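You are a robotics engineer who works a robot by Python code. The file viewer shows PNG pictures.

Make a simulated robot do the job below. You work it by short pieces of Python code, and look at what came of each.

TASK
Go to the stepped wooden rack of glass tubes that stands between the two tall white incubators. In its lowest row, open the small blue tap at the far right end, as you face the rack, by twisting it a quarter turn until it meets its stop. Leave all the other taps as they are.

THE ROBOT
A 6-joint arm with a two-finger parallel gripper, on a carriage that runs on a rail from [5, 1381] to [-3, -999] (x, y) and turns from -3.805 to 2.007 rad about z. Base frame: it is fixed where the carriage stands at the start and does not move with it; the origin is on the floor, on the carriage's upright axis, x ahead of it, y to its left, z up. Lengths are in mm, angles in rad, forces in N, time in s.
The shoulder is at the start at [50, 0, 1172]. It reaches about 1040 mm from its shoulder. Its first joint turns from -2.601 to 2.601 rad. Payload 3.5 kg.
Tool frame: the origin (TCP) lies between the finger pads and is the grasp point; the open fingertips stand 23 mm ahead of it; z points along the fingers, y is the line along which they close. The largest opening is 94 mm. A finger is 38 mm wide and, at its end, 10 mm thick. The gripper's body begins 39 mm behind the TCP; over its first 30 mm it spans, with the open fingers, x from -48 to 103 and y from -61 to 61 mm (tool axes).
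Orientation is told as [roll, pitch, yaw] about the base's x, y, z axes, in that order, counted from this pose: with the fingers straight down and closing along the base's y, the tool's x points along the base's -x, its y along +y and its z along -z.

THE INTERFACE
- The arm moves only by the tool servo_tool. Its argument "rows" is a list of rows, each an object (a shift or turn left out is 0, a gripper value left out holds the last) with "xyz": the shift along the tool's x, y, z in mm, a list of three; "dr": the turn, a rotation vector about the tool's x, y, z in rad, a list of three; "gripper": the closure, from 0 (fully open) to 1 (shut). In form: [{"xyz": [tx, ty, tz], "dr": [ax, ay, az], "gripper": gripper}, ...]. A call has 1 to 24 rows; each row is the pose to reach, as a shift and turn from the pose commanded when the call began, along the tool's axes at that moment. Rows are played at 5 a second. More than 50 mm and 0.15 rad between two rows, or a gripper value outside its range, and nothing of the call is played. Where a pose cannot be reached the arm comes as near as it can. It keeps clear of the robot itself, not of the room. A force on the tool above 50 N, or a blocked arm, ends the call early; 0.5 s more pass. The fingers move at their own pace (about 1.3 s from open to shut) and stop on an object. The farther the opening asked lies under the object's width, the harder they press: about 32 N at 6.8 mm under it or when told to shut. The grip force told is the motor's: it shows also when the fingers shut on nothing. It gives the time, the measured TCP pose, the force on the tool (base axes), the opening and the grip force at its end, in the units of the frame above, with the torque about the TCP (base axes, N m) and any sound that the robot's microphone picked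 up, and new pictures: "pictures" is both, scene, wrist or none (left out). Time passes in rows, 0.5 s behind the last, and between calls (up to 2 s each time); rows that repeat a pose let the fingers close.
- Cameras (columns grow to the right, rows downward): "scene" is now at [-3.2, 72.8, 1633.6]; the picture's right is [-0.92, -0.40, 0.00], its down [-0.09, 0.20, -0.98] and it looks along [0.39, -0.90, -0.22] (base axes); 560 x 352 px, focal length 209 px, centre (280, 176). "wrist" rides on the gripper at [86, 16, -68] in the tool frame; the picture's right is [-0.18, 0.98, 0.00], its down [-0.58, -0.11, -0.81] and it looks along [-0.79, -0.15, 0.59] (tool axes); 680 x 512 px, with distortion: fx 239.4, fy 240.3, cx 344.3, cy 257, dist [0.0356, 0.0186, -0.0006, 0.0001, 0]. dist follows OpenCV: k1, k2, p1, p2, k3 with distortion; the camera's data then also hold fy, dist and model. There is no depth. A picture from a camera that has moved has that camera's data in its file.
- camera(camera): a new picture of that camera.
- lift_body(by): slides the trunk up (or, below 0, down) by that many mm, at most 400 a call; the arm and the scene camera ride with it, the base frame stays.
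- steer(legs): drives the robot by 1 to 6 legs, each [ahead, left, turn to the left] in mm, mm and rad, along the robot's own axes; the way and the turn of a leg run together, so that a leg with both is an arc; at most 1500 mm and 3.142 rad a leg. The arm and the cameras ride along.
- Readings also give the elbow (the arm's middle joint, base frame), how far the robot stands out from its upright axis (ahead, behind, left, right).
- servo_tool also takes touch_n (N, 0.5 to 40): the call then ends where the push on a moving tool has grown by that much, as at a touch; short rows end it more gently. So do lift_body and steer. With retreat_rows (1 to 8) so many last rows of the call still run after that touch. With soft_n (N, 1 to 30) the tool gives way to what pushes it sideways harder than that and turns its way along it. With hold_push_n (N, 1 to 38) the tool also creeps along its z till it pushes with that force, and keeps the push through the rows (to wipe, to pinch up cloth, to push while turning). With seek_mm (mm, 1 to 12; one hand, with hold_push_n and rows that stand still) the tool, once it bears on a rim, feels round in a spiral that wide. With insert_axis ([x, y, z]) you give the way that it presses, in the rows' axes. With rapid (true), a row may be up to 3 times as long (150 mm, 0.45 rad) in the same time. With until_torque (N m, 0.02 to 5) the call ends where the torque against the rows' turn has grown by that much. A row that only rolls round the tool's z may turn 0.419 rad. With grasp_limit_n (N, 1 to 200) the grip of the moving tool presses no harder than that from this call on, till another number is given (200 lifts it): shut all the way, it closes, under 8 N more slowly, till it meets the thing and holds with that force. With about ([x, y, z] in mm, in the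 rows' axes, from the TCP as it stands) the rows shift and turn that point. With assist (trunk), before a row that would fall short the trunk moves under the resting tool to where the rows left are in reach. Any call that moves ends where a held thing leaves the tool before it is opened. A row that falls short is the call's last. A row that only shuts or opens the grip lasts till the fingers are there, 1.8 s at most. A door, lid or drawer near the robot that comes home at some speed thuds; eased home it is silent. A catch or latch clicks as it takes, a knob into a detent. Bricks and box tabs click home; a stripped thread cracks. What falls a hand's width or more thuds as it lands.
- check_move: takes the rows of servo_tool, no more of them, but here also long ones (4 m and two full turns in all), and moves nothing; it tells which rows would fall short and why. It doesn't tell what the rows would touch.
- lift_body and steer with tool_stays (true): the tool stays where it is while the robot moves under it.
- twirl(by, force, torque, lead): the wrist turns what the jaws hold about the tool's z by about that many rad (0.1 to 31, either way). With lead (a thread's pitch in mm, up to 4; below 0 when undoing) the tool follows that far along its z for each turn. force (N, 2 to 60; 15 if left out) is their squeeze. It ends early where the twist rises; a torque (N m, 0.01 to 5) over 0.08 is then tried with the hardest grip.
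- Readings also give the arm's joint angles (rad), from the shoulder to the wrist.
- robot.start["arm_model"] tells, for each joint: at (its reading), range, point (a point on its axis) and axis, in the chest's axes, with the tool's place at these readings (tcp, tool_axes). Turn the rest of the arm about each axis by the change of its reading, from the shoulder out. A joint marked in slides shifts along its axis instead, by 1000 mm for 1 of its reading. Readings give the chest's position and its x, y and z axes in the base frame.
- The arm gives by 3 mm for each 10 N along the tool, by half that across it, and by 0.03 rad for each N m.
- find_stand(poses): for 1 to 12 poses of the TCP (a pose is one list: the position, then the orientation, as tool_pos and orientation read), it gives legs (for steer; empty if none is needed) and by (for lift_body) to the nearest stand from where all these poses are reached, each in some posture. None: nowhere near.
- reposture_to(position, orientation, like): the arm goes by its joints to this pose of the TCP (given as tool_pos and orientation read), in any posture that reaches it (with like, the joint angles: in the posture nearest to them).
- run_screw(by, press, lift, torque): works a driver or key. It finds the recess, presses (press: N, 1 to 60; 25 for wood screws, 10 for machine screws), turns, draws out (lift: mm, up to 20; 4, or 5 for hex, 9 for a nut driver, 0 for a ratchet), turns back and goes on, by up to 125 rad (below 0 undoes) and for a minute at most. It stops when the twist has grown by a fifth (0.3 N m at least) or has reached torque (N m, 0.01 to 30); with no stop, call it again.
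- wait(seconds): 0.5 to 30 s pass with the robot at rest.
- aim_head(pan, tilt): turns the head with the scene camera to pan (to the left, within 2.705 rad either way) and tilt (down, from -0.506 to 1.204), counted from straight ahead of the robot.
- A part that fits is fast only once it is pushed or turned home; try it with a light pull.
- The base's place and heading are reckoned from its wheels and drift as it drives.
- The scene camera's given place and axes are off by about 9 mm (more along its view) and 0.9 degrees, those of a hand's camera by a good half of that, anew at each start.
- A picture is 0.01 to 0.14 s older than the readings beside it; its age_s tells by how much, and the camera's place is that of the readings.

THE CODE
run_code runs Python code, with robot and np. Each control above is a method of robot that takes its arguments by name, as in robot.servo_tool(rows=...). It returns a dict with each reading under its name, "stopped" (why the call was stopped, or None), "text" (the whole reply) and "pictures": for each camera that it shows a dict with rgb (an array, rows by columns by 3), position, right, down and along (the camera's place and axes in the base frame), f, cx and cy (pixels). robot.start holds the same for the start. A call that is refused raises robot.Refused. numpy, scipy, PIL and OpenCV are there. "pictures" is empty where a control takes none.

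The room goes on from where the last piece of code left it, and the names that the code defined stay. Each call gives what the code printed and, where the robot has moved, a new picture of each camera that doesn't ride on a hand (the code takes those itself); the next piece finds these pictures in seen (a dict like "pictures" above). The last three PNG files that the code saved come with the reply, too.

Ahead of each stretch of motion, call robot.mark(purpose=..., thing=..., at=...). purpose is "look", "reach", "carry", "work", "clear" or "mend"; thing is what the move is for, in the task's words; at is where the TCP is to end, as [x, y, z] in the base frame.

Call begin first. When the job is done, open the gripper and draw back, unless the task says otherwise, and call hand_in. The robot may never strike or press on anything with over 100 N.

Request:
begin()

```text
The code runs in /workdir/runs/start0.
clock: 0.0
tool_pos: [556.0, -287.5, 1000.1]
orientation: [0.0, 0.0, -0.001]
wrist_force: [0.3, -0.4, 1.5]
ft_torque: [0.0, 0.0, 0.01]
grip_width: 94.1
finger_force: 0.1
joint angles: [0.517, 0.0, 0.091, 0.091, 0.0, -1.571, -0.517]
elbow: [468.7, -242.2, 1170.6]
trunk travel left (down, up): [-697.0, 273.0]
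robot x, y, heading: [-1.4, -0.6, -0.002]
stands out: [607.0, 219.0, 1591.0, 1209.0]
chest position: [-0.2, -0.7, 1172.2]
chest axes: [[1.0, 0.0, 0.0], [0.0, 1.0, 0.0], [0.0, 0.0, 1.0]]
head pan, tilt: [-1.164, 0.218]
at 0 s; pictures: scene
```

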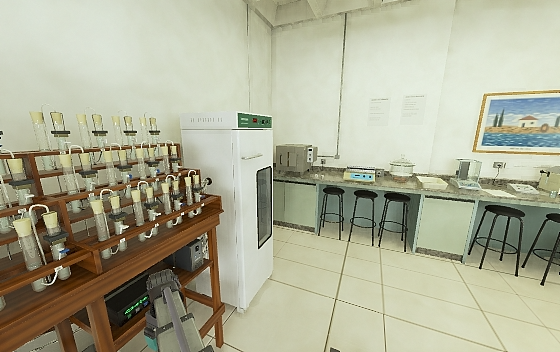

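```python
from PIL import Image
import json
s=robot.start
for k,v in s.items():
    if k not in('pictures',): print(k, v)
p=s['pictures']
for c in p: print(c,{k:v for k,v in p[c].items() if k!='rgb'})
Image.fromarray(p['scene']['rgb']).resize((1680,1056),Image.LANCZOS).save('s0.png')
w=robot.camera(camera='wrist')
print({k:v for k,v in w['pictures']['wrist'].items() if k!='rgb'})
Image.fromarray(w['pictures']['wrist']['rgb']).resize((1360,1024),Image.LANCZOS).save('w0.png')
```

```text
stopped None
text clock: 0.0
tool_pos: [556.0, -287.5, 1000.1]
orientation: [0.0, 0.0, -0.001]
wrist_force: [0.3, -0.4, 1.5]
ft_torque: [0.0, 0.0, 0.01]
grip_width: 94.1
finger_force: 0.1
joint angles: [0.517, 0.0, 0.091, 0.091, 0.0, -1.571, -0.517]
elbow: [468.7, -242.2, 1170.6]
trunk travel left (down, up): [-697.0, 273.0]
robot x, y, heading: [-1.4, -0.6, -0.002]
stands out: [607.0, 219.0, 1591.0, 1209.0]
chest position: [-0.2, -0.7, 1172.2]
chest axes: [[1.0, 0.0, 0.0], [0.0, 1.0, 0.0], [0.0, 0.0, 1.0]]
head pan, tilt: [-1.164, 0.218]
clock 0.0
tool_pos [556.0, -287.5, 1000.1]
orientation [0.0, 0.0, -0.001]
wrist_force [0.3, -0.4, 1.5]
ft_torque [0.0, 0.0, 0.01]
grip_width 94.1
finger_force 0.1
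joint angles [0.517, 0.0, 0.091, 0.091, 0.0, -1.571, -0.517]
elbow [468.7, -242.2, 1170.6]
trunk travel left (down, up) [-697.0, 273.0]
robot x, y, heading [-1.4, -0.6, -0.002]
stands out [607.0, 219.0, 1591.0, 1209.0]
chest position [-0.2, -0.7, 1172.2]
chest axes [[1.0, 0.0, 0.0], [0.0, 1.0, 0.0], [0.0, 0.0, 1.0]]
head pan, tilt [-1.164, 0.218]
arm_model {'at': [0.51732, 0.0, 0.09128, 0.09128, 0.0, -1.5708, -0.51732], 'range': [[-2.56563, 2.56563], [0.0, 0.0], [0.0, 0.24435], [0.0, 0.24435], [-2.86234, 2.86234], [-2.00713, 2.00713], [-3.00197, 3.00197]], 'point': [[50.0, 0.0, -110.0], [50.0, 0.0, 0.0], [372.7, -183.6, 0.0], [469.3, -238.6, 0.0], [469.3, -238.6, 0.0], [556.3, -288.0, 0.0], [556.3, -288.0, -65.0]], 'axis': [[0.0, 0.0, -1.0], [0.0, 0.0, 0.0], [0.8692, -0.4945, 0.0], [0.8692, -0.4945, 0.0], [0.8692, -0.4945, 0.0], [-0.4945, -0.8692, 0.0], [0.0, 0.0, -1.0]], 'slides': [False, False, True, True, False, False, False], 'tcp': [556.3, -288.0, -172.0], 'tool_axes': [[-1.0, -0.0001, 0.0], [-0.0001, 1.0, 0.0], [0.0, 0.0, -1.0]]}
scene {'position': array([  -3.2,   72.8, 1633.6]), 'right': array([-0.9187, -0.395 ,  0.    ]), 'down': array([-0.0852,  0.1982, -0.9764]), 'along': array([ 0.3857, -0.8971, -0.2158]), 'f': 209.3, 'cx': 280.0, 'cy': 176.0, 'age_s': 0.043}
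wrist {'position': array([ 470.7, -272. , 1068.8]), 'right': array([1.832e-01, 9.831e-01, 6.000e-04]), 'down': array([ 0.5822, -0.109 ,  0.8057]), 'along': array([ 0.7921, -0.1473, -0.5923]), 'f': 239.4, 'cx': 344.3, 'cy': 257.0, 'fy': 240.3, 'dist': array([ 0.0356,  0.0186, -0.0006,  0.0001,  0.    ]), 'model': 'radial', 'age_s': 0.054}
{'position': array([ 470.7, -272. , 1068.8]), 'right': array([1.832e-01, 9.831e-01, 6.000e-04]), 'down': array([ 0.5822, -0.109 ,  0.8057]), 'along': array([ 0.7921, -0.1473, -0.5923]), 'f': 239.4, 'cx': 344.3, 'cy': 257.0, 'fy': 240.3, 'dist': array([ 0.0356,  0.0186, -0.0006,  0.0001,  0.    ]), 'model': 'radial', 'age_s': 0.054}
at 0 s; pictures: s0.png, w0.png
```

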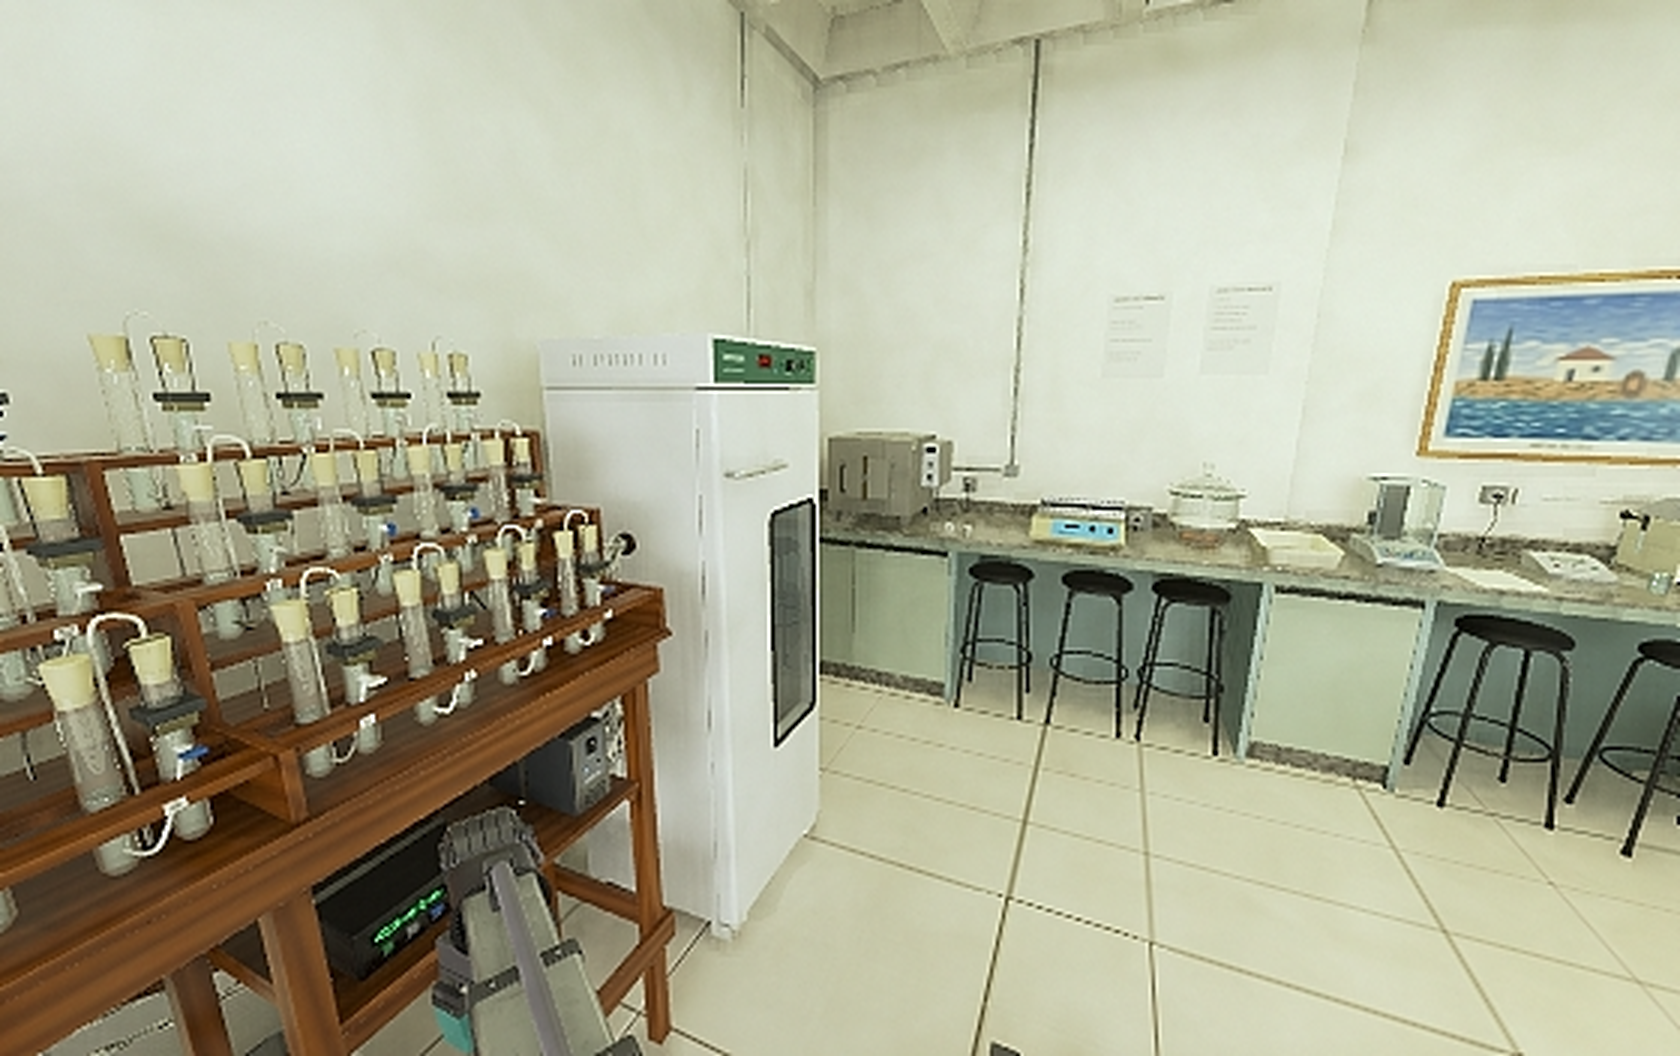

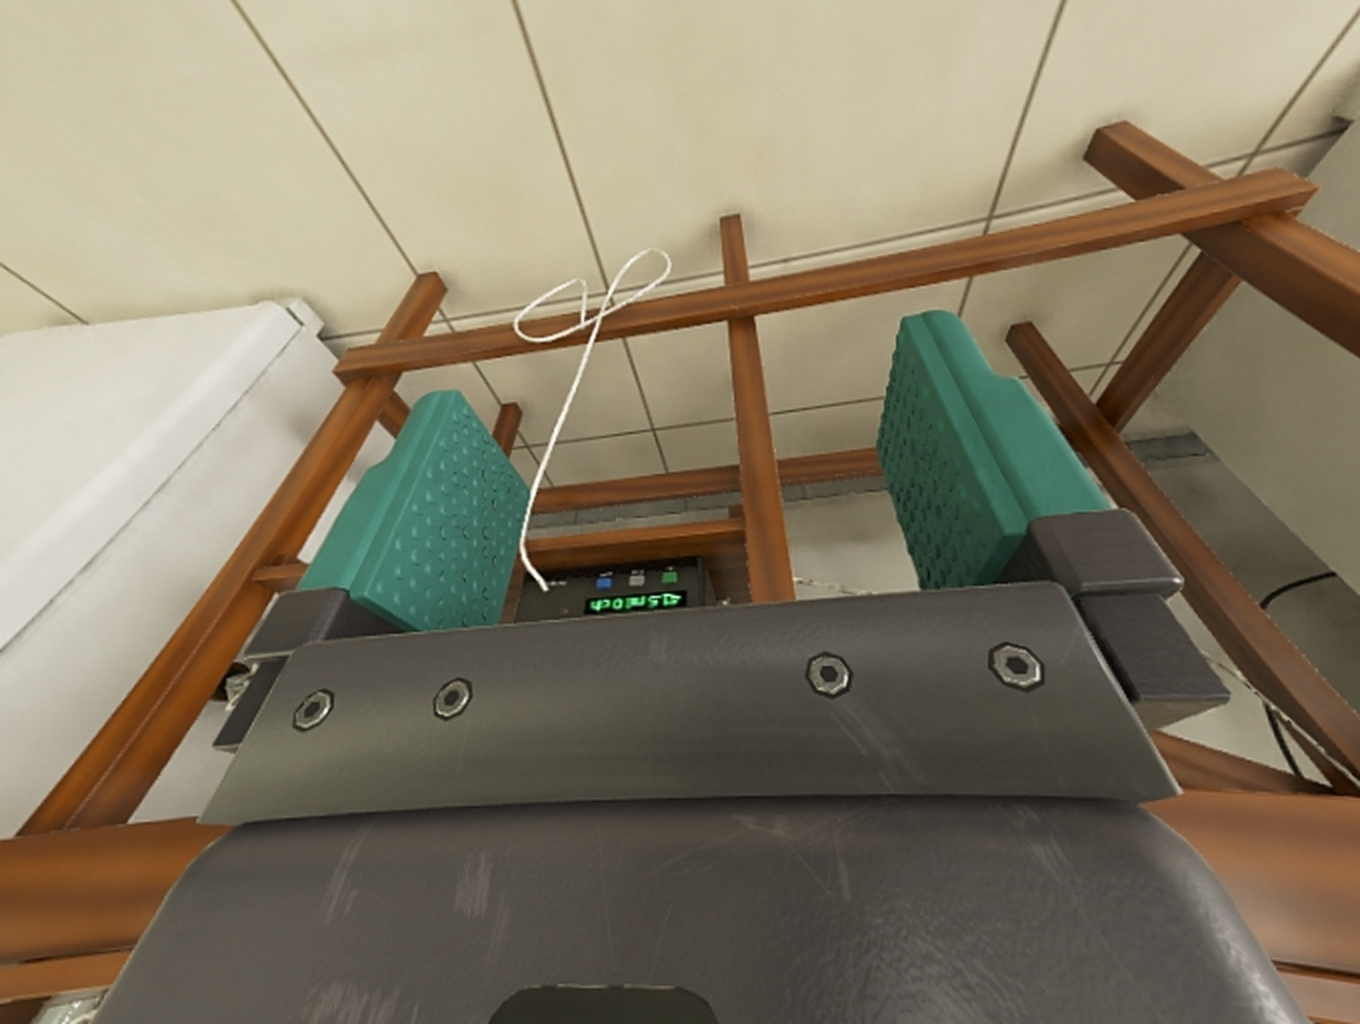

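```python
import cv2
P0=robot.start['pictures']['scene']
def crop(p,x0,y0,x1,y1,k,name,interp=Image.BICUBIC):
    im=Image.fromarray(p['rgb'] if isinstance(p,dict) else p).crop((x0,y0,x1,y1)).resize(((x1-x0)*k,(y1-y0)*k),interp); im.save(name)
def ray(p,u,v):
    if 'dist' in p:
        K=np.array([[p['f'],0,p['cx']],[0,p['fy'],p['cy']],[0,0,1]])
        x,y=cv2.undistortPoints(np.array([[[u,v]]],float),K,np.array(p['dist']))[0,0]
    else:
        x=(u-p['cx'])/p['f']; y=(v-p['cy'])/p['f']
    d=np.array(p['right'])*x+np.array(p['down'])*y+np.array(p['along'])
    return np.array(p['position'],float),d/np.linalg.norm(d)
def proj(p,X):
    d=np.array(X,float)-p['position']; c=np.array([d@p['right'],d@p['down'],d@p['along']])
    if 'dist' in p:
        K=np.array([[p['f'],0,p['cx']],[0,p['fy'],p['cy']],[0,0,1]])
        return cv2.projectPoints(c[None],np.zeros(3),np.zeros(3),K,np.array(p['dist']))[0][0,0]
    return np.array([p['cx']+p['f']*c[0]/c[2],p['cy']+p['f']*c[1]/c[2]])
def tri(rs):
    A=np.zeros((3,3));b=np.zeros(3)
    for o,d in rs:
        M=np.eye(3)-np.outer(d,d);A+=M;b+=M@o
    X=np.linalg.solve(A,b)
    return X,[np.linalg.norm(np.cross(X-o,d)) for o,d in rs]
def avg(cam,n=6):
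    ps=[robot.camera(camera=cam)['pictures'][cam] for _ in range(n)]
    p=dict(ps[0]); p['rgb']=np.mean([q['rgb'].astype(float) for q in ps],0).round().astype(np.uint8); return p
P0=avg('scene')
crop(P0,130,150,230,240,12,'a.png')
crop(P0,0,190,140,300,9,'b.png')
for uv in [(220,345),(241,312)]:
    o,d=ray(P0,*uv); print(o-d*o[2]/d[2])
```

```text
[ 940.76441738 -942.02590434    0.        ]
[  960.38789188 -1261.95844878     0.        ]
at 0 s; pictures: a.png, b.png
```

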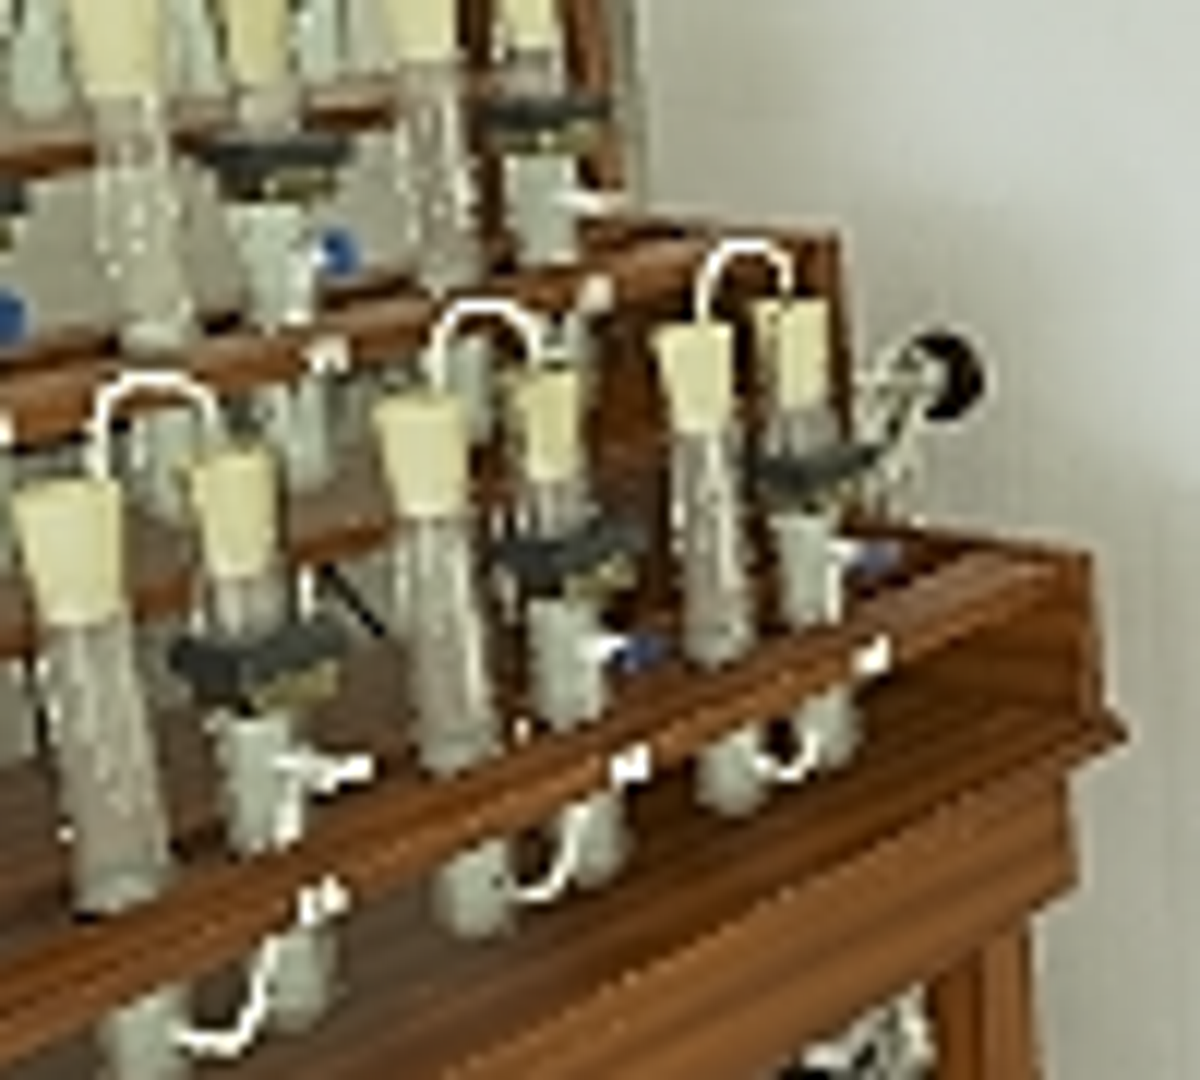

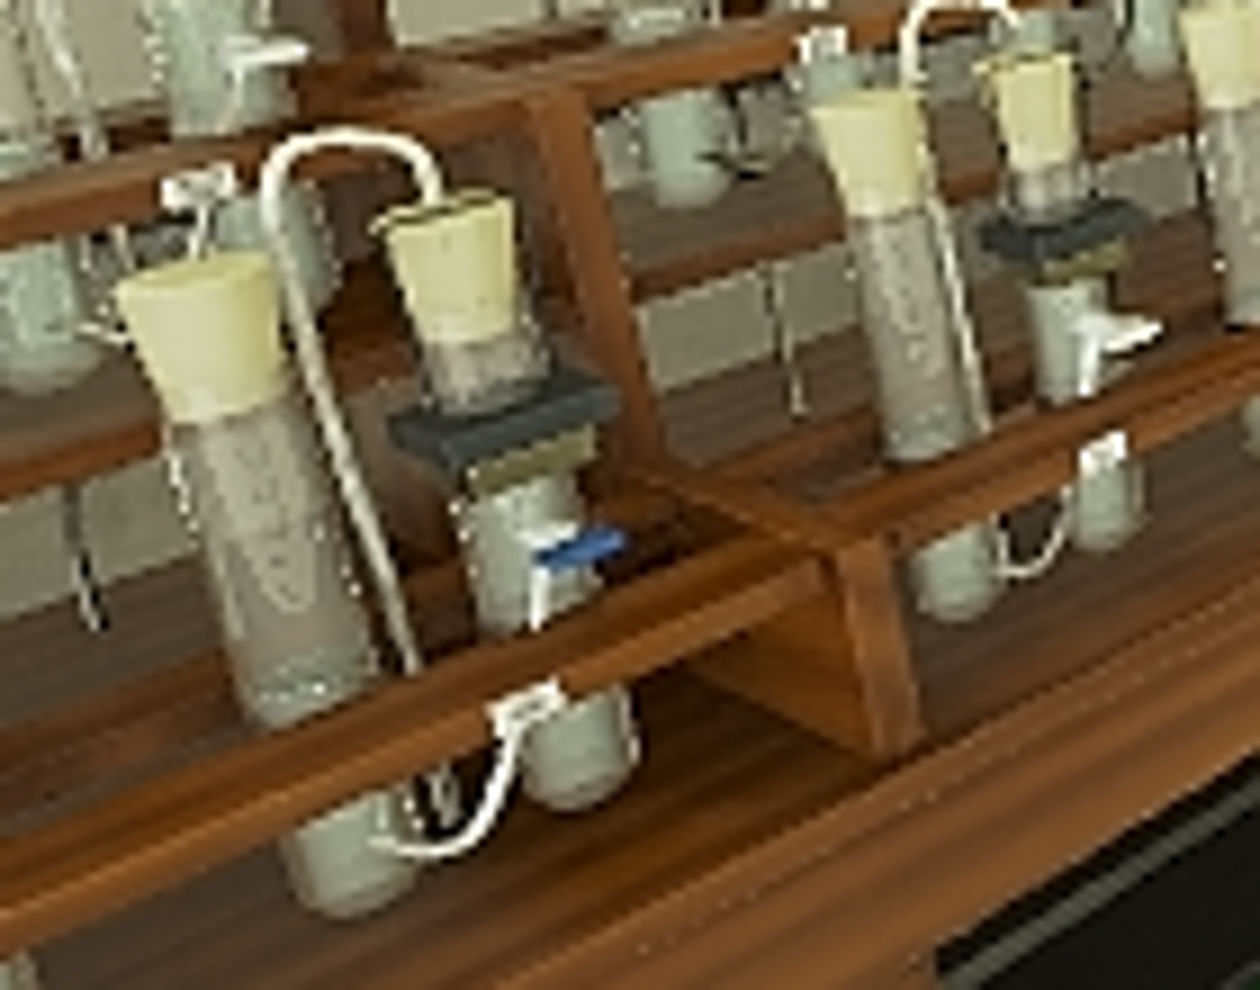

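```python
robot.mark(purpose="reach",thing="small blue tap at the far right of the rack's lowest row",at=[556,-887,1000])
r=robot.steer(legs=[[0,-600,0]])
print(r['text'])
P1=avg('scene')
robot.mark(purpose="look",thing="small blue tap at the far right of the rack's lowest row",at=r['tool_pos'])
r=robot.aim_head(pan=-0.33,tilt=0.38)
print(r['text'])
P2=avg('scene')
crop(P1,0,0,560,352,3,'a.png')
crop(P2,0,0,560,352,3,'b.png')
```

```text
clock: 3.7
tool_pos: [556.0, -884.3, 999.2]
orientation: [-0.001, 0.001, 0.005]
wrist_force: [-0.6, 0.6, 0.4]
ft_torque: [-0.01, -0.01, -0.01]
grip_width: 94.1
finger_force: 0.1
joint angles: [0.517, 0.0, 0.091, 0.091, 0.0, -1.571, -0.517]
elbow: [471.1, -835.4, 1172.0]
trunk travel left (down, up): [-697.0, 273.0]
robot x, y, heading: [-3.2, -602.5, 0.01]
stands out: [607.0, 219.0, 2193.0, 610.0]
chest position: [-2.0, -599.4, 1172.1]
chest axes: [[1.0, 0.0074, 0.0002], [-0.0074, 1.0, -0.0001], [-0.0002, 0.0001, 1.0]]
head pan, tilt: [-1.164, 0.218]
clock: 5.3
tool_pos: [556.1, -884.6, 999.1]
orientation: [-0.001, 0.001, 0.005]
wrist_force: [-1.2, -0.2, 0.7]
ft_torque: [0.01, 0.0, 0.0]
grip_width: 94.1
finger_force: 0.1
joint angles: [0.517, 0.0, 0.091, 0.091, 0.0, -1.571, -0.517]
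elbow: [467.1, -835.9, 1171.9]
trunk travel left (down, up): [-697.0, 273.0]
robot x, y, heading: [-3.2, -602.8, 0.01]
stands out: [607.0, 219.0, 2193.0, 610.0]
chest position: [-1.7, -599.8, 1172.1]
chest axes: [[1.0, 0.0074, 0.0], [-0.0074, 1.0, 0.0], [0.0, 0.0, 1.0]]
head pan, tilt: [-0.33, 0.382]
at 5 s; pictures: scene, a.png, b.png
```

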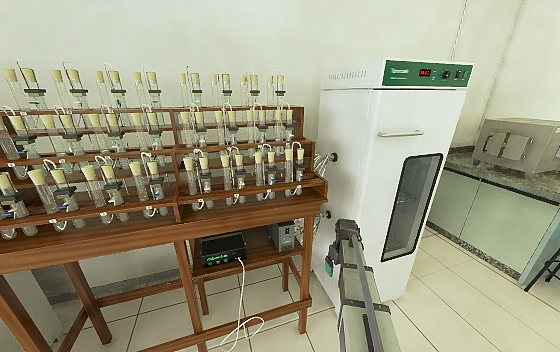

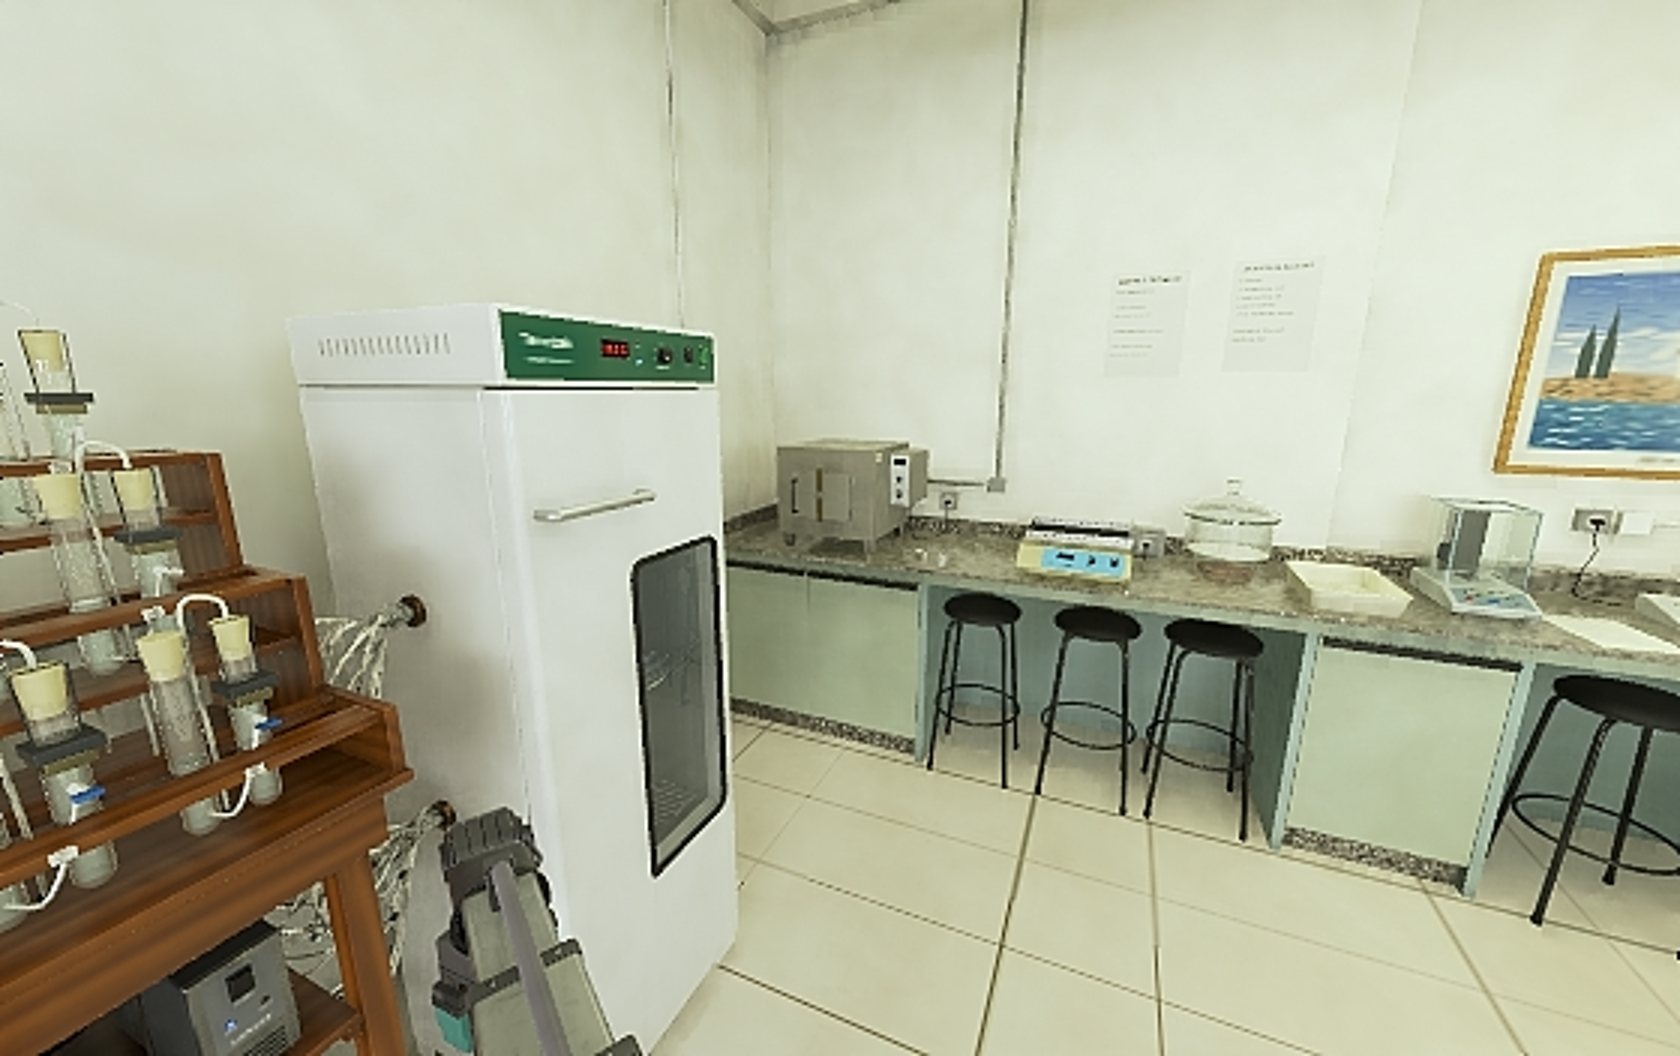

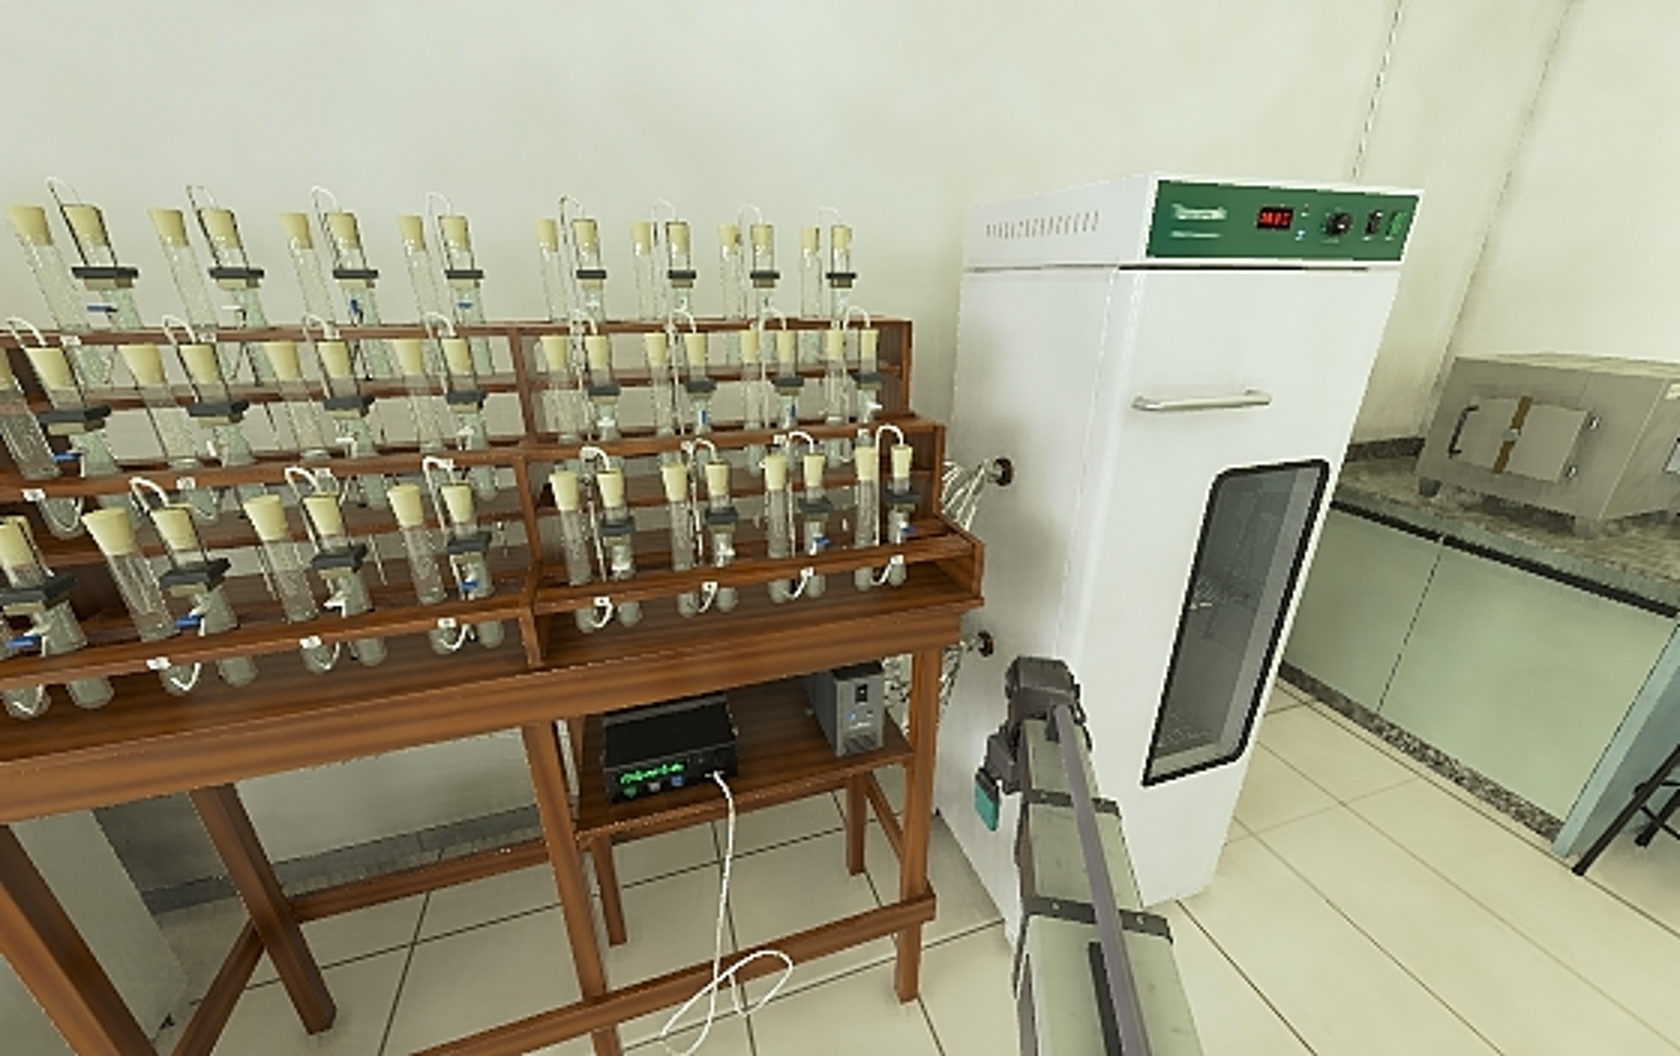

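```python
crop(P1,40,190,150,290,12,'a.png')
crop(P2,250,130,340,210,14,'b.png')
for p in (P0,P1,P2): print({k:v for k,v in p.items() if k!='rgb'})
```

```text
{'position': array([  -3.2,   72.8, 1633.6]), 'right': array([-0.9187, -0.395 ,  0.    ]), 'down': array([-0.0852,  0.1982, -0.9764]), 'along': array([ 0.3857, -0.8971, -0.2158]), 'f': 209.3, 'cx': 280.0, 'cy': 176.0, 'age_s': 0.043}
{'position': array([  -6.6, -527.4, 1633.6]), 'right': array([-9.157e-01, -4.018e-01, -2.000e-04]), 'down': array([-0.0865,  0.1975, -0.9765]), 'along': array([ 0.3924, -0.8942, -0.2156]), 'f': 209.3, 'cx': 280.0, 'cy': 176.0, 'age_s': 0.019}
{'position': array([  50.5, -464.1, 1616.2]), 'right': array([-0.3163, -0.9487,  0.    ]), 'down': array([-0.3537,  0.1179, -0.9279]), 'along': array([ 0.8803, -0.2935, -0.3728]), 'f': 209.3, 'cx': 280.0, 'cy': 176.0, 'age_s': 0.049}
at 5 s; pictures: a.png, b.png
```

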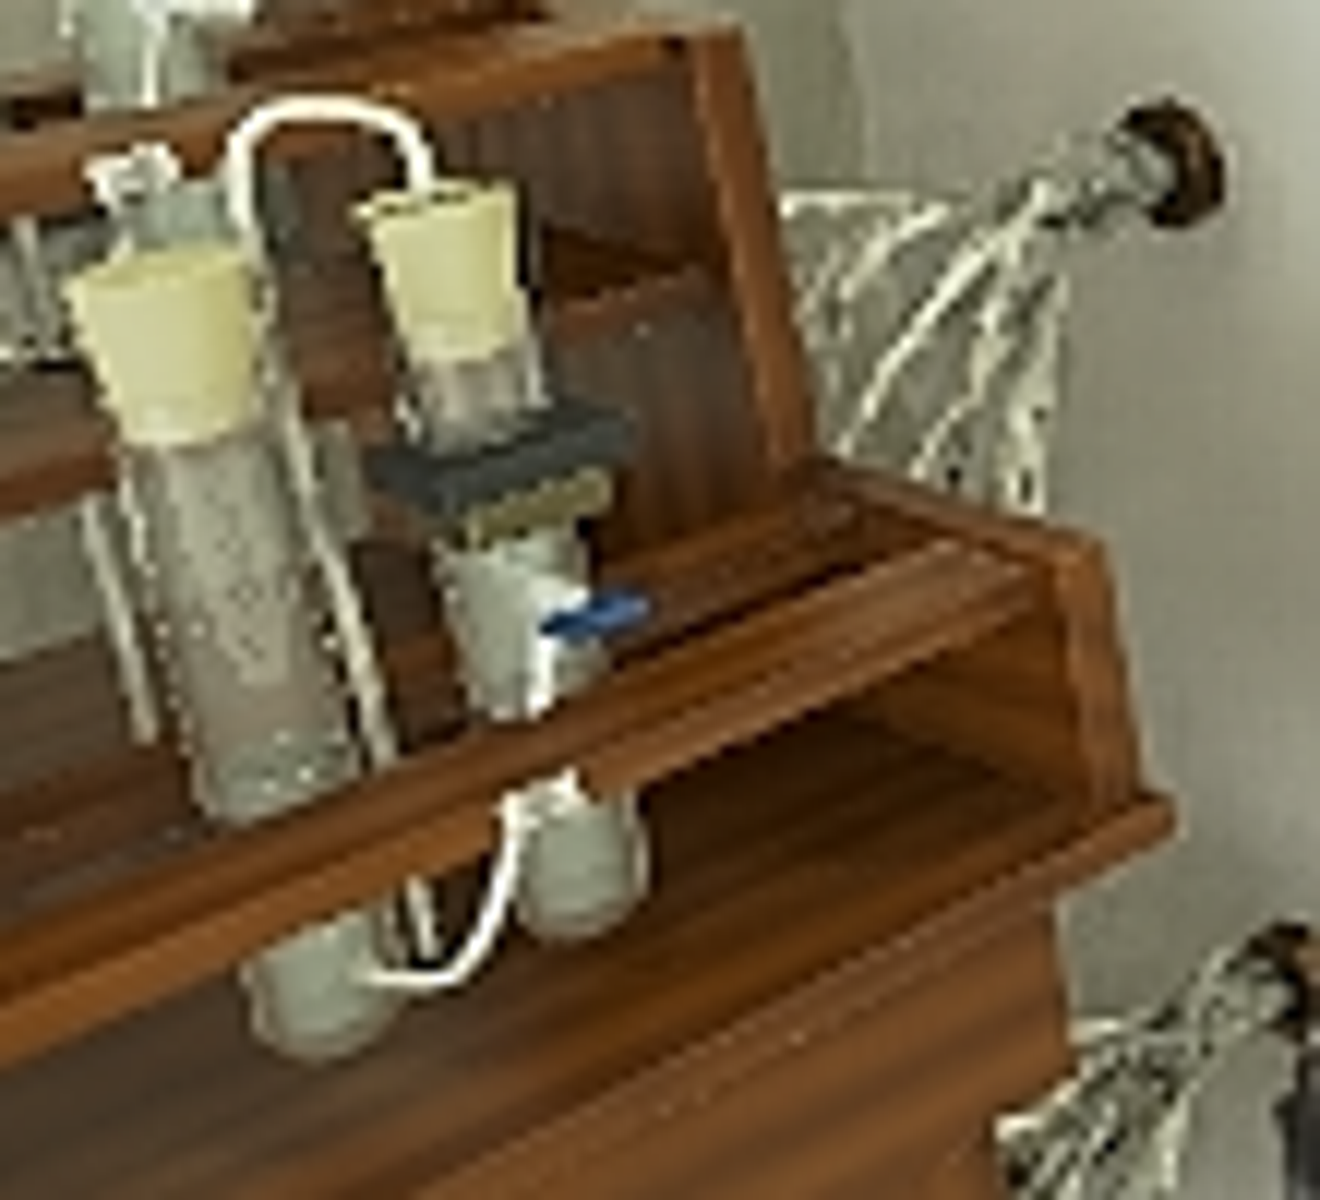

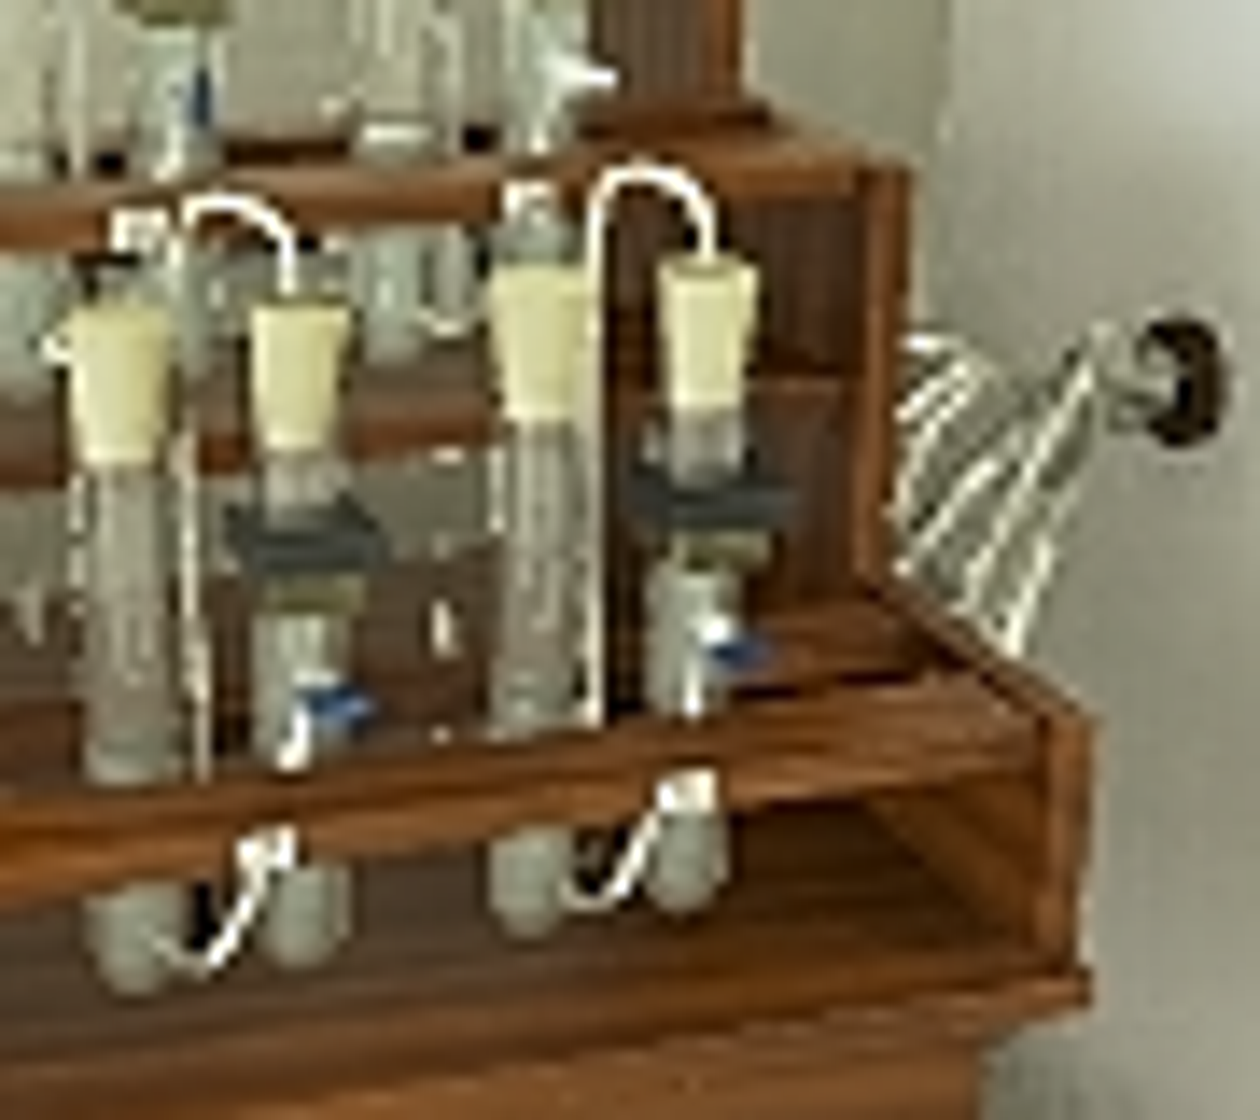

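```python
def c0(x,y): return (130+x/12,150+y/12)
def c1(x,y): return (40+x/12,190+y/12)
def c2(x,y): return (250+x/14,130+y/14)
pts={'tap':(c0(872,557),c1(597,615),c2(735,655)),
'label':(c0(873,657),c1(542,805),c2(688,790)),
'sidecorner':(c0(1092,552),c1(1103,540),c2(1097,712)),
'tablecorner':(c0(1128,730),c1(1175,805),c2(1092,980)),
'stopper':(c0(790,302),c1(432,198),c2(708,268)),
'port':(c0(945,375),c1(1172,165),c2(1180,380))}
for k,v in pts.items():
    X,e=tri([ray(p,*uv) for p,uv in zip((P0,P1,P2),v)]); print(k,X.round(1),np.round(e,1))
X,e=tri([ray(P0,*c0(640,652)),ray(P1,88/3,796/3),ray(P2,*c2(338,708))]);print('tap2',X,e)
X,e=tri([ray(P0,582/9,190+548/9),ray(P2,467/3,587/3)]);print('tap5',X,e)
```

```text
tap [ 939.7 -888.8 1222.5] [2.2 7.5 8.9]
label [ 915.9 -859.5 1181.8] [1.2 5.5 6.4]
sidecorner [  903.5 -1017.1  1194.2] [1.5 6.1 7.3]
tablecorner [  886.4 -1016.3  1091.8] [3.2 7.  8.5]
stopper [ 981.  -889.1 1355.3] [2.4 5.8 7.3]
port [ 1200.5 -1235.3  1217.5] [1.5 6.8 8.2]
tap2 [ 935.80523772 -735.50917584 1223.04321721] [np.float64(1.457436851706859), np.float64(5.124816557247204), np.float64(6.026566024730399)]
tap5 [ 924.38877819 -226.82266424 1229.13373335] [np.float64(1.2194347156873275), np.float64(1.2194347156875025)]
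at 5 s; pictures: none, as the robot has not moved
```

```python
from scipy.spatial.transform import Rotation as Rot, Slerp
from scipy.optimize import least_squares
R0=np.diag([-1.,1,-1])
def Rof(o): return Rot.from_euler('xyz',o).as_matrix()@R0
def oof(R): return Rot.from_matrix(R@R0.T).as_euler('xyz')
AM=robot.start['arm_model']
def fk(q):
    R=np.eye(3);t=np.zeros(3)
    for i in range(7):
        a=np.array(AM['axis'][i]);p=np.array(AM['point'][i]);d=q[i]-AM['at'][i]
        if AM['slides'][i]: Ri=np.eye(3);ti=a*1000*d
        else: Ri=Rot.from_rotvec(a*d).as_matrix();ti=p-Ri@p
        t=R@ti+t;R=R@Ri
    return R@np.array(AM['tcp'])+t,R@np.array(AM['tool_axes']).T
def Rtool(yaw,roll):
    # roll 0: camera (tool x) to the right; roll>0 about tool z = clockwise as I face the rack
    B=np.array([[0,-1,0],[0,0,-1],[1,0,0]],float).T
    return Rot.from_euler('z',yaw).as_matrix()@B@Rot.from_euler('z',roll).as_matrix()
print(np.linalg.det(Rtool(0,0)))
for roll in (-np.pi,-np.pi/2,0,np.pi/2):
  for q4 in (1.57,-1.57):
    def f(x):
        p,R=fk([x[0],0,x[1],x[1],x[2],x[3],x[4]])
        return np.r_[(p-np.array([925,-295,0]))[:2]/500,Rot.from_matrix(R.T@Rtool(0.01,roll)).as_rotvec()]
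    s=least_squares(f,[0.4,0.18,q4,0.4*np.sign(q4),0]);s2=least_squares(f,[0.4,0.18,q4,-0.4*np.sign(q4),0])
    print(round(roll,2),s.x.round(2),s2.x.round(2))
def rows_from(p0,Rs,poses):
    rows=[]
    for p,R,g in poses:
        row={'xyz':(Rs.T@(np.array(p)-p0)).tolist(),'dr':Rot.from_matrix(Rs.T@R).as_rotvec().tolist()}
        if g is not None: row['gripper']=float(g)
        rows.append(row)
    return rows
pc=np.array(r['tool_pos']);Rc=Rof(r['orientation'])
pg=np.array([815,-891,1222.]);Rg=Rtool(0.015,0)
print(Rot.from_matrix(Rc.T@Rg).magnitude())
sl=Slerp([0,1],Rot.from_matrix([Rc,Rg]))
w0=pc-172*Rc[:,2];w1=pg-172*Rg[:,2]
N=18
ss=np.cumsum([0.5,0.9]+[1]*(N-4)+[0.9,0.5]);ss/=ss[-1]
poses=[]
for s_ in ss:
    R=sl(s_).as_matrix();poses.append((w0+(w1-w0)*s_+172*R[:,2],R,0.68*s_))
rows=rows_from(pc,Rc,poses)
q=np.array([0.517,0.091,0,-1.571,-0.517])
for p,R,g in poses:
    def f(x):
        pp,RR=fk([x[0],0,x[1],x[1],x[2],x[3],x[4]])
        return np.r_[(pp-(p-np.array([0,-600,0])))[:2]/500,Rot.from_matrix(RR.T@R).as_rotvec()]
    q=least_squares(f,q).x;print(p.round(0),q.round(2))
print(robot.check_move(rows=rows)['text'])
for sgn in (-1,1):
    ex=[(np.array([925,-889,1222]),Rg,None),(np.array([925,-889,1222]),Rtool(0.015,sgn*0.85),None),(np.array([925,-889,1222]),Rtool(0.015,sgn*1.7),None)]
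    print(sgn,robot.check_move(rows=rows_from(pc,Rc,poses+ex))['text'])
```

```text
1.0
-3.14 [ 0.4   0.18  1.57 -0.41  0.  ] [ 0.4   0.18  1.57 -0.41  0.  ]
-3.14 [ 0.4   0.18  1.57 -0.41  0.  ] [ 0.4   0.18 -1.57  0.41  3.14]
-1.57 [ 0.4   0.18  1.57 -0.41  1.57] [ 0.4   0.18  1.57 -0.41  1.57]
-1.57 [ 0.4   0.18 -1.57  0.41 -1.57] [ 0.4   0.18 -1.57  0.41 -1.57]
0 [ 0.4   0.18 -1.57  0.41  0.  ] [ 0.4   0.18  1.57 -0.41 -3.14]
0 [ 0.4   0.18 -1.57  0.41  0.  ] [ 0.4   0.18 -1.57  0.41  0.  ]
1.57 [ 0.4   0.18  1.57 -0.41 -1.57] [ 0.4   0.18  1.57 -0.41 -1.57]
1.57 [ 0.4   0.18 -1.57  0.41  1.57] [ 0.4   0.18 -1.57  0.41  1.57]
2.1001839565606644
[ 565. -891. 1001.] [ 0.51  0.09 -0.01 -1.52 -0.55]
[ 582. -902. 1005.] [ 0.51  0.09 -0.03 -1.43 -0.61]
[ 601. -912. 1011.] [ 0.5   0.1  -0.05 -1.33 -0.68]
[ 620. -922. 1020.] [ 0.5   0.1  -0.06 -1.23 -0.74]
[ 640. -930. 1029.] [ 0.5   0.1  -0.06 -1.13 -0.81]
[ 659. -936. 1041.] [ 0.49  0.1  -0.05 -1.03 -0.89]
[ 678. -941. 1053.] [ 0.49  0.11 -0.03 -0.93 -0.96]
[ 697. -944. 1067.] [ 0.49  0.11 -0.01 -0.83 -1.05]
[ 715. -945. 1082.] [ 0.48  0.11  0.04 -0.73 -1.15]
[ 732. -945. 1098.] [ 0.48  0.11  0.1  -0.64 -1.27]
[ 748. -942. 1114.] [ 0.48  0.12  0.19 -0.55 -1.42]
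[ 763. -938. 1131.] [ 0.48  0.12  0.33 -0.47 -1.61]
[ 776. -933. 1149.] [ 0.47  0.12  0.51 -0.41 -1.85]
[ 788. -925. 1166.] [ 0.47  0.12  0.76 -0.38 -2.15]
[ 798. -917. 1183.] [ 0.47  0.13  1.03 -0.37 -2.48]
[ 806. -907. 1200.] [ 0.46  0.13  1.29 -0.4  -2.79]
[ 812. -897. 1214.] [ 0.46  0.13  1.49 -0.44 -3.03]
[ 815. -891. 1222.] [ 0.46  0.13  1.57 -0.47 -3.14]
would fall short: row 2, 3, 4, 5, 6, 7, 8, 9, 10, 11, 12, 13, 14, 15, 16, 17, 18 (row 2: the arm can't take that pose from this posture; short by 21.0 mm and 0.105 rad; the last pose is in reach with the trunk moved by 50.0 mm; with assist the robot looks for a place from which the rows are in reach)
-1 would fall short: row 2, 3, 4, 5, 6, 7, 8, 9, 10, 11, 12, 13, 14, 15, 16, 17, 18, 19, 20, 21 (row 2: the arm can't take that pose from this posture; short by 21.0 mm and 0.105 rad; the last pose is in reach with the trunk moved by 50.0 mm; with assist the robot looks for a place from which the rows are in reach)
1 would fall short: row 2, 3, 4, 5, 6, 7, 8, 9, 10, 11, 12, 13, 14, 15, 16, 17, 18, 19, 20, 21 (row 2: the arm can't take that pose from this posture; short by 21.0 mm and 0.105 rad; the last pose is in reach with the trunk moved by 50.0 mm; with assist the robot looks for a place from which the rows are in reach)
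at 5 s; pictures: scene
```

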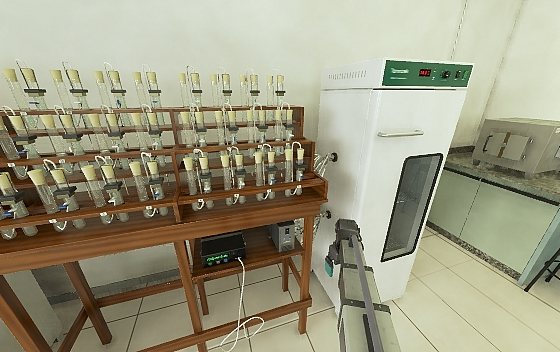

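```python
def path(pc,Rc,pg,Rg,g0,g1,N):
    sl=Slerp([0,1],Rot.from_matrix([Rc,Rg]))
    w0=pc-172*Rc[:,2];w1=pg-172*Rg[:,2]
    ss=np.cumsum([0.5,0.9]+[1]*(N-4)+[0.9,0.5]);ss/=ss[-1]
    out=[]
    for s_ in ss:
        R=sl(s_).as_matrix();out.append((w0+(w1-w0)*s_+172*R[:,2],R,None if g0 is None else g0+(g1-g0)*s_))
    return out
Rg=Rtool(0.015,np.pi)
zz=pc[2]+172
poses=path(pc,Rc,np.array([815,-891,zz]),Rg,0,0.68,17)
q=np.array([0.517,0.091,0,-1.571,-0.517])
for p,R,g in poses:
    def f(x):
        pp,RR=fk([x[0],0,x[1],x[1],x[2],x[3],x[4]])
        return np.r_[(pp-(p-np.array([0,-600,0])))[:2]/500,Rot.from_matrix(RR.T@R).as_rotvec()]
    q=least_squares(f,q).x;print(p.round(0),q.round(2))
print(Rot.from_matrix(Rc.T@Rg).magnitude()/15.8)
print(robot.check_move(rows=rows_from(pc,Rc,poses))['text'])
for sgn in (-1,1):
    T=np.array([930,-889,zz])
    ex=[(T,Rg,None),(T,Rtool(0.015,np.pi+sgn*0.85),None),(T,Rtool(0.015,np.pi+sgn*1.7),None)]
    print(sgn,robot.check_move(rows=rows_from(pc,Rc,poses+ex))['text'])
```

```text
[ 565. -878.  999.] [ 0.51  0.09  0.05 -1.56 -0.48]
[ 583. -868. 1001.] [ 0.51  0.09  0.14 -1.52 -0.41]
[ 603. -857. 1005.] [ 0.5   0.1   0.24 -1.48 -0.34]
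[ 623. -848. 1010.] [ 0.5   0.1   0.34 -1.43 -0.27]
[ 644. -841. 1018.] [ 0.5   0.1   0.43 -1.37 -0.2 ]
[ 664. -836. 1027.] [ 0.49  0.1   0.52 -1.31 -0.15]
[ 685. -832. 1038.] [ 0.49  0.11  0.61 -1.24 -0.09]
[ 704. -830. 1050.] [ 0.49  0.11  0.7  -1.17 -0.04]
[ 723. -831. 1063.] [ 0.48  0.11  0.78 -1.09 -0.  ]
[ 740. -833. 1077.] [ 0.48  0.11  0.87 -1.01  0.03]
[ 756. -838. 1092.] [ 0.48  0.12  0.96 -0.93  0.06]
[ 771. -844. 1107.] [ 0.47  0.12  1.05 -0.85  0.08]
[ 784. -852. 1122.] [ 0.47  0.12  1.14 -0.76  0.09]
[ 796. -862. 1137.] [ 0.47  0.12  1.25 -0.67  0.09]
[ 805. -873. 1152.] [ 0.46  0.13  1.37 -0.59  0.07]
[ 812. -884. 1164.] [ 0.46  0.13  1.49 -0.51  0.03]
[ 815. -891. 1171.] [ 0.46  0.13  1.57 -0.47  0.  ]
0.13226507932800066
every row is in reach
-1 would fall short: row 19, 20 (row 19: the arm can't take that pose from this posture; short by 2.0 mm and 0.663 rad; another posture of the arm reaches the last pose; with assist the robot looks for a place from which the rows are in reach)
1 would fall short: row 20 (row 20: the arm can't take that pose from this posture; short by 2.0 mm and 5.585 rad; another posture of the arm reaches the last pose; with assist the robot looks for a place from which the rows are in reach)
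at 5 s; pictures: scene
```

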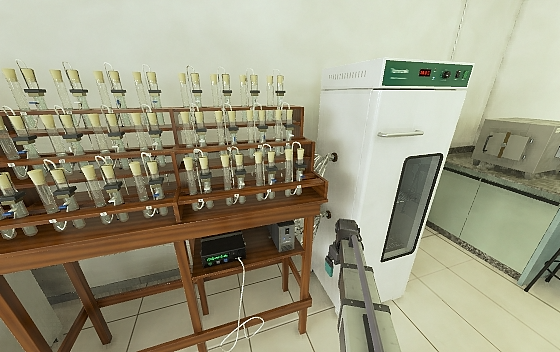

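```python
TH="small blue tap at the far right of the rack's lowest row"
robot.mark(purpose="reach",thing=TH,at=[815,-891,1222])
r=robot.lift_body(by=50);print(r['text'])
pc=np.array(r['tool_pos']);Rc=Rof(r['orientation'])
zz=pc[2]+172
poses=path(pc,Rc,np.array([815,-891,zz]),Rg,0,0.68,17)
r=robot.servo_tool(rows=rows_from(pc,Rc,poses));print(r['text'])
W1=avg('wrist');P3=avg('scene')
S1=r
crop(W1,0,0,680,512,2,'a.png')
crop(P3,250,130,360,240,10,'b.png')
print(proj(W1,[940,-889,1222]))
```

```text
clock: 6.3
tool_pos: [555.7, -884.0, 1050.9]
orientation: [-0.001, 0.001, 0.005]
wrist_force: [-0.5, 0.8, 1.0]
ft_torque: [-0.01, -0.01, -0.03]
grip_width: 94.1
finger_force: 0.0
joint angles: [0.517, 0.0, 0.091, 0.091, 0.0, -1.571, -0.517]
elbow: [472.5, -832.5, 1221.1]
trunk travel left (down, up): [-747.0, 223.0]
robot x, y, heading: [-3.2, -602.8, 0.01]
stands out: [607.0, 218.0, 2193.0, 610.0]
chest position: [-2.4, -600.6, 1222.7]
chest axes: [[1.0, 0.0074, 0.0], [-0.0074, 1.0, 0.0], [0.0, 0.0, 1.0]]
head pan, tilt: [-0.33, 0.382]
clock: 10.6
tool_pos: [813.7, -890.9, 1221.9]
orientation: [1.57, 0.001, -1.549]
wrist_force: [-0.2, -0.2, -0.3]
ft_torque: [0.01, 0.0, 0.03]
grip_width: 29.0
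finger_force: 0.1
joint angles: [0.468, 0.0, 0.133, 0.133, 1.569, -0.48, 0.002]
elbow: [551.9, -849.9, 1223.4]
joints allow a turn about the tool's z of: [2.967, -2.967]
trunk travel left (down, up): [-747.0, 223.0]
robot x, y, heading: [-3.2, -602.8, 0.01]
stands out: [838.0, 219.0, 2193.0, 610.0]
chest position: [-1.9, -600.2, 1221.5]
chest axes: [[1.0, 0.0074, 0.0], [-0.0074, 1.0, 0.0], [0.0, 0.0, 1.0]]
head pan, tilt: [-0.33, 0.382]
[344.62438678 120.25278951]
at 11 s; pictures: scene, a.png, b.png
```

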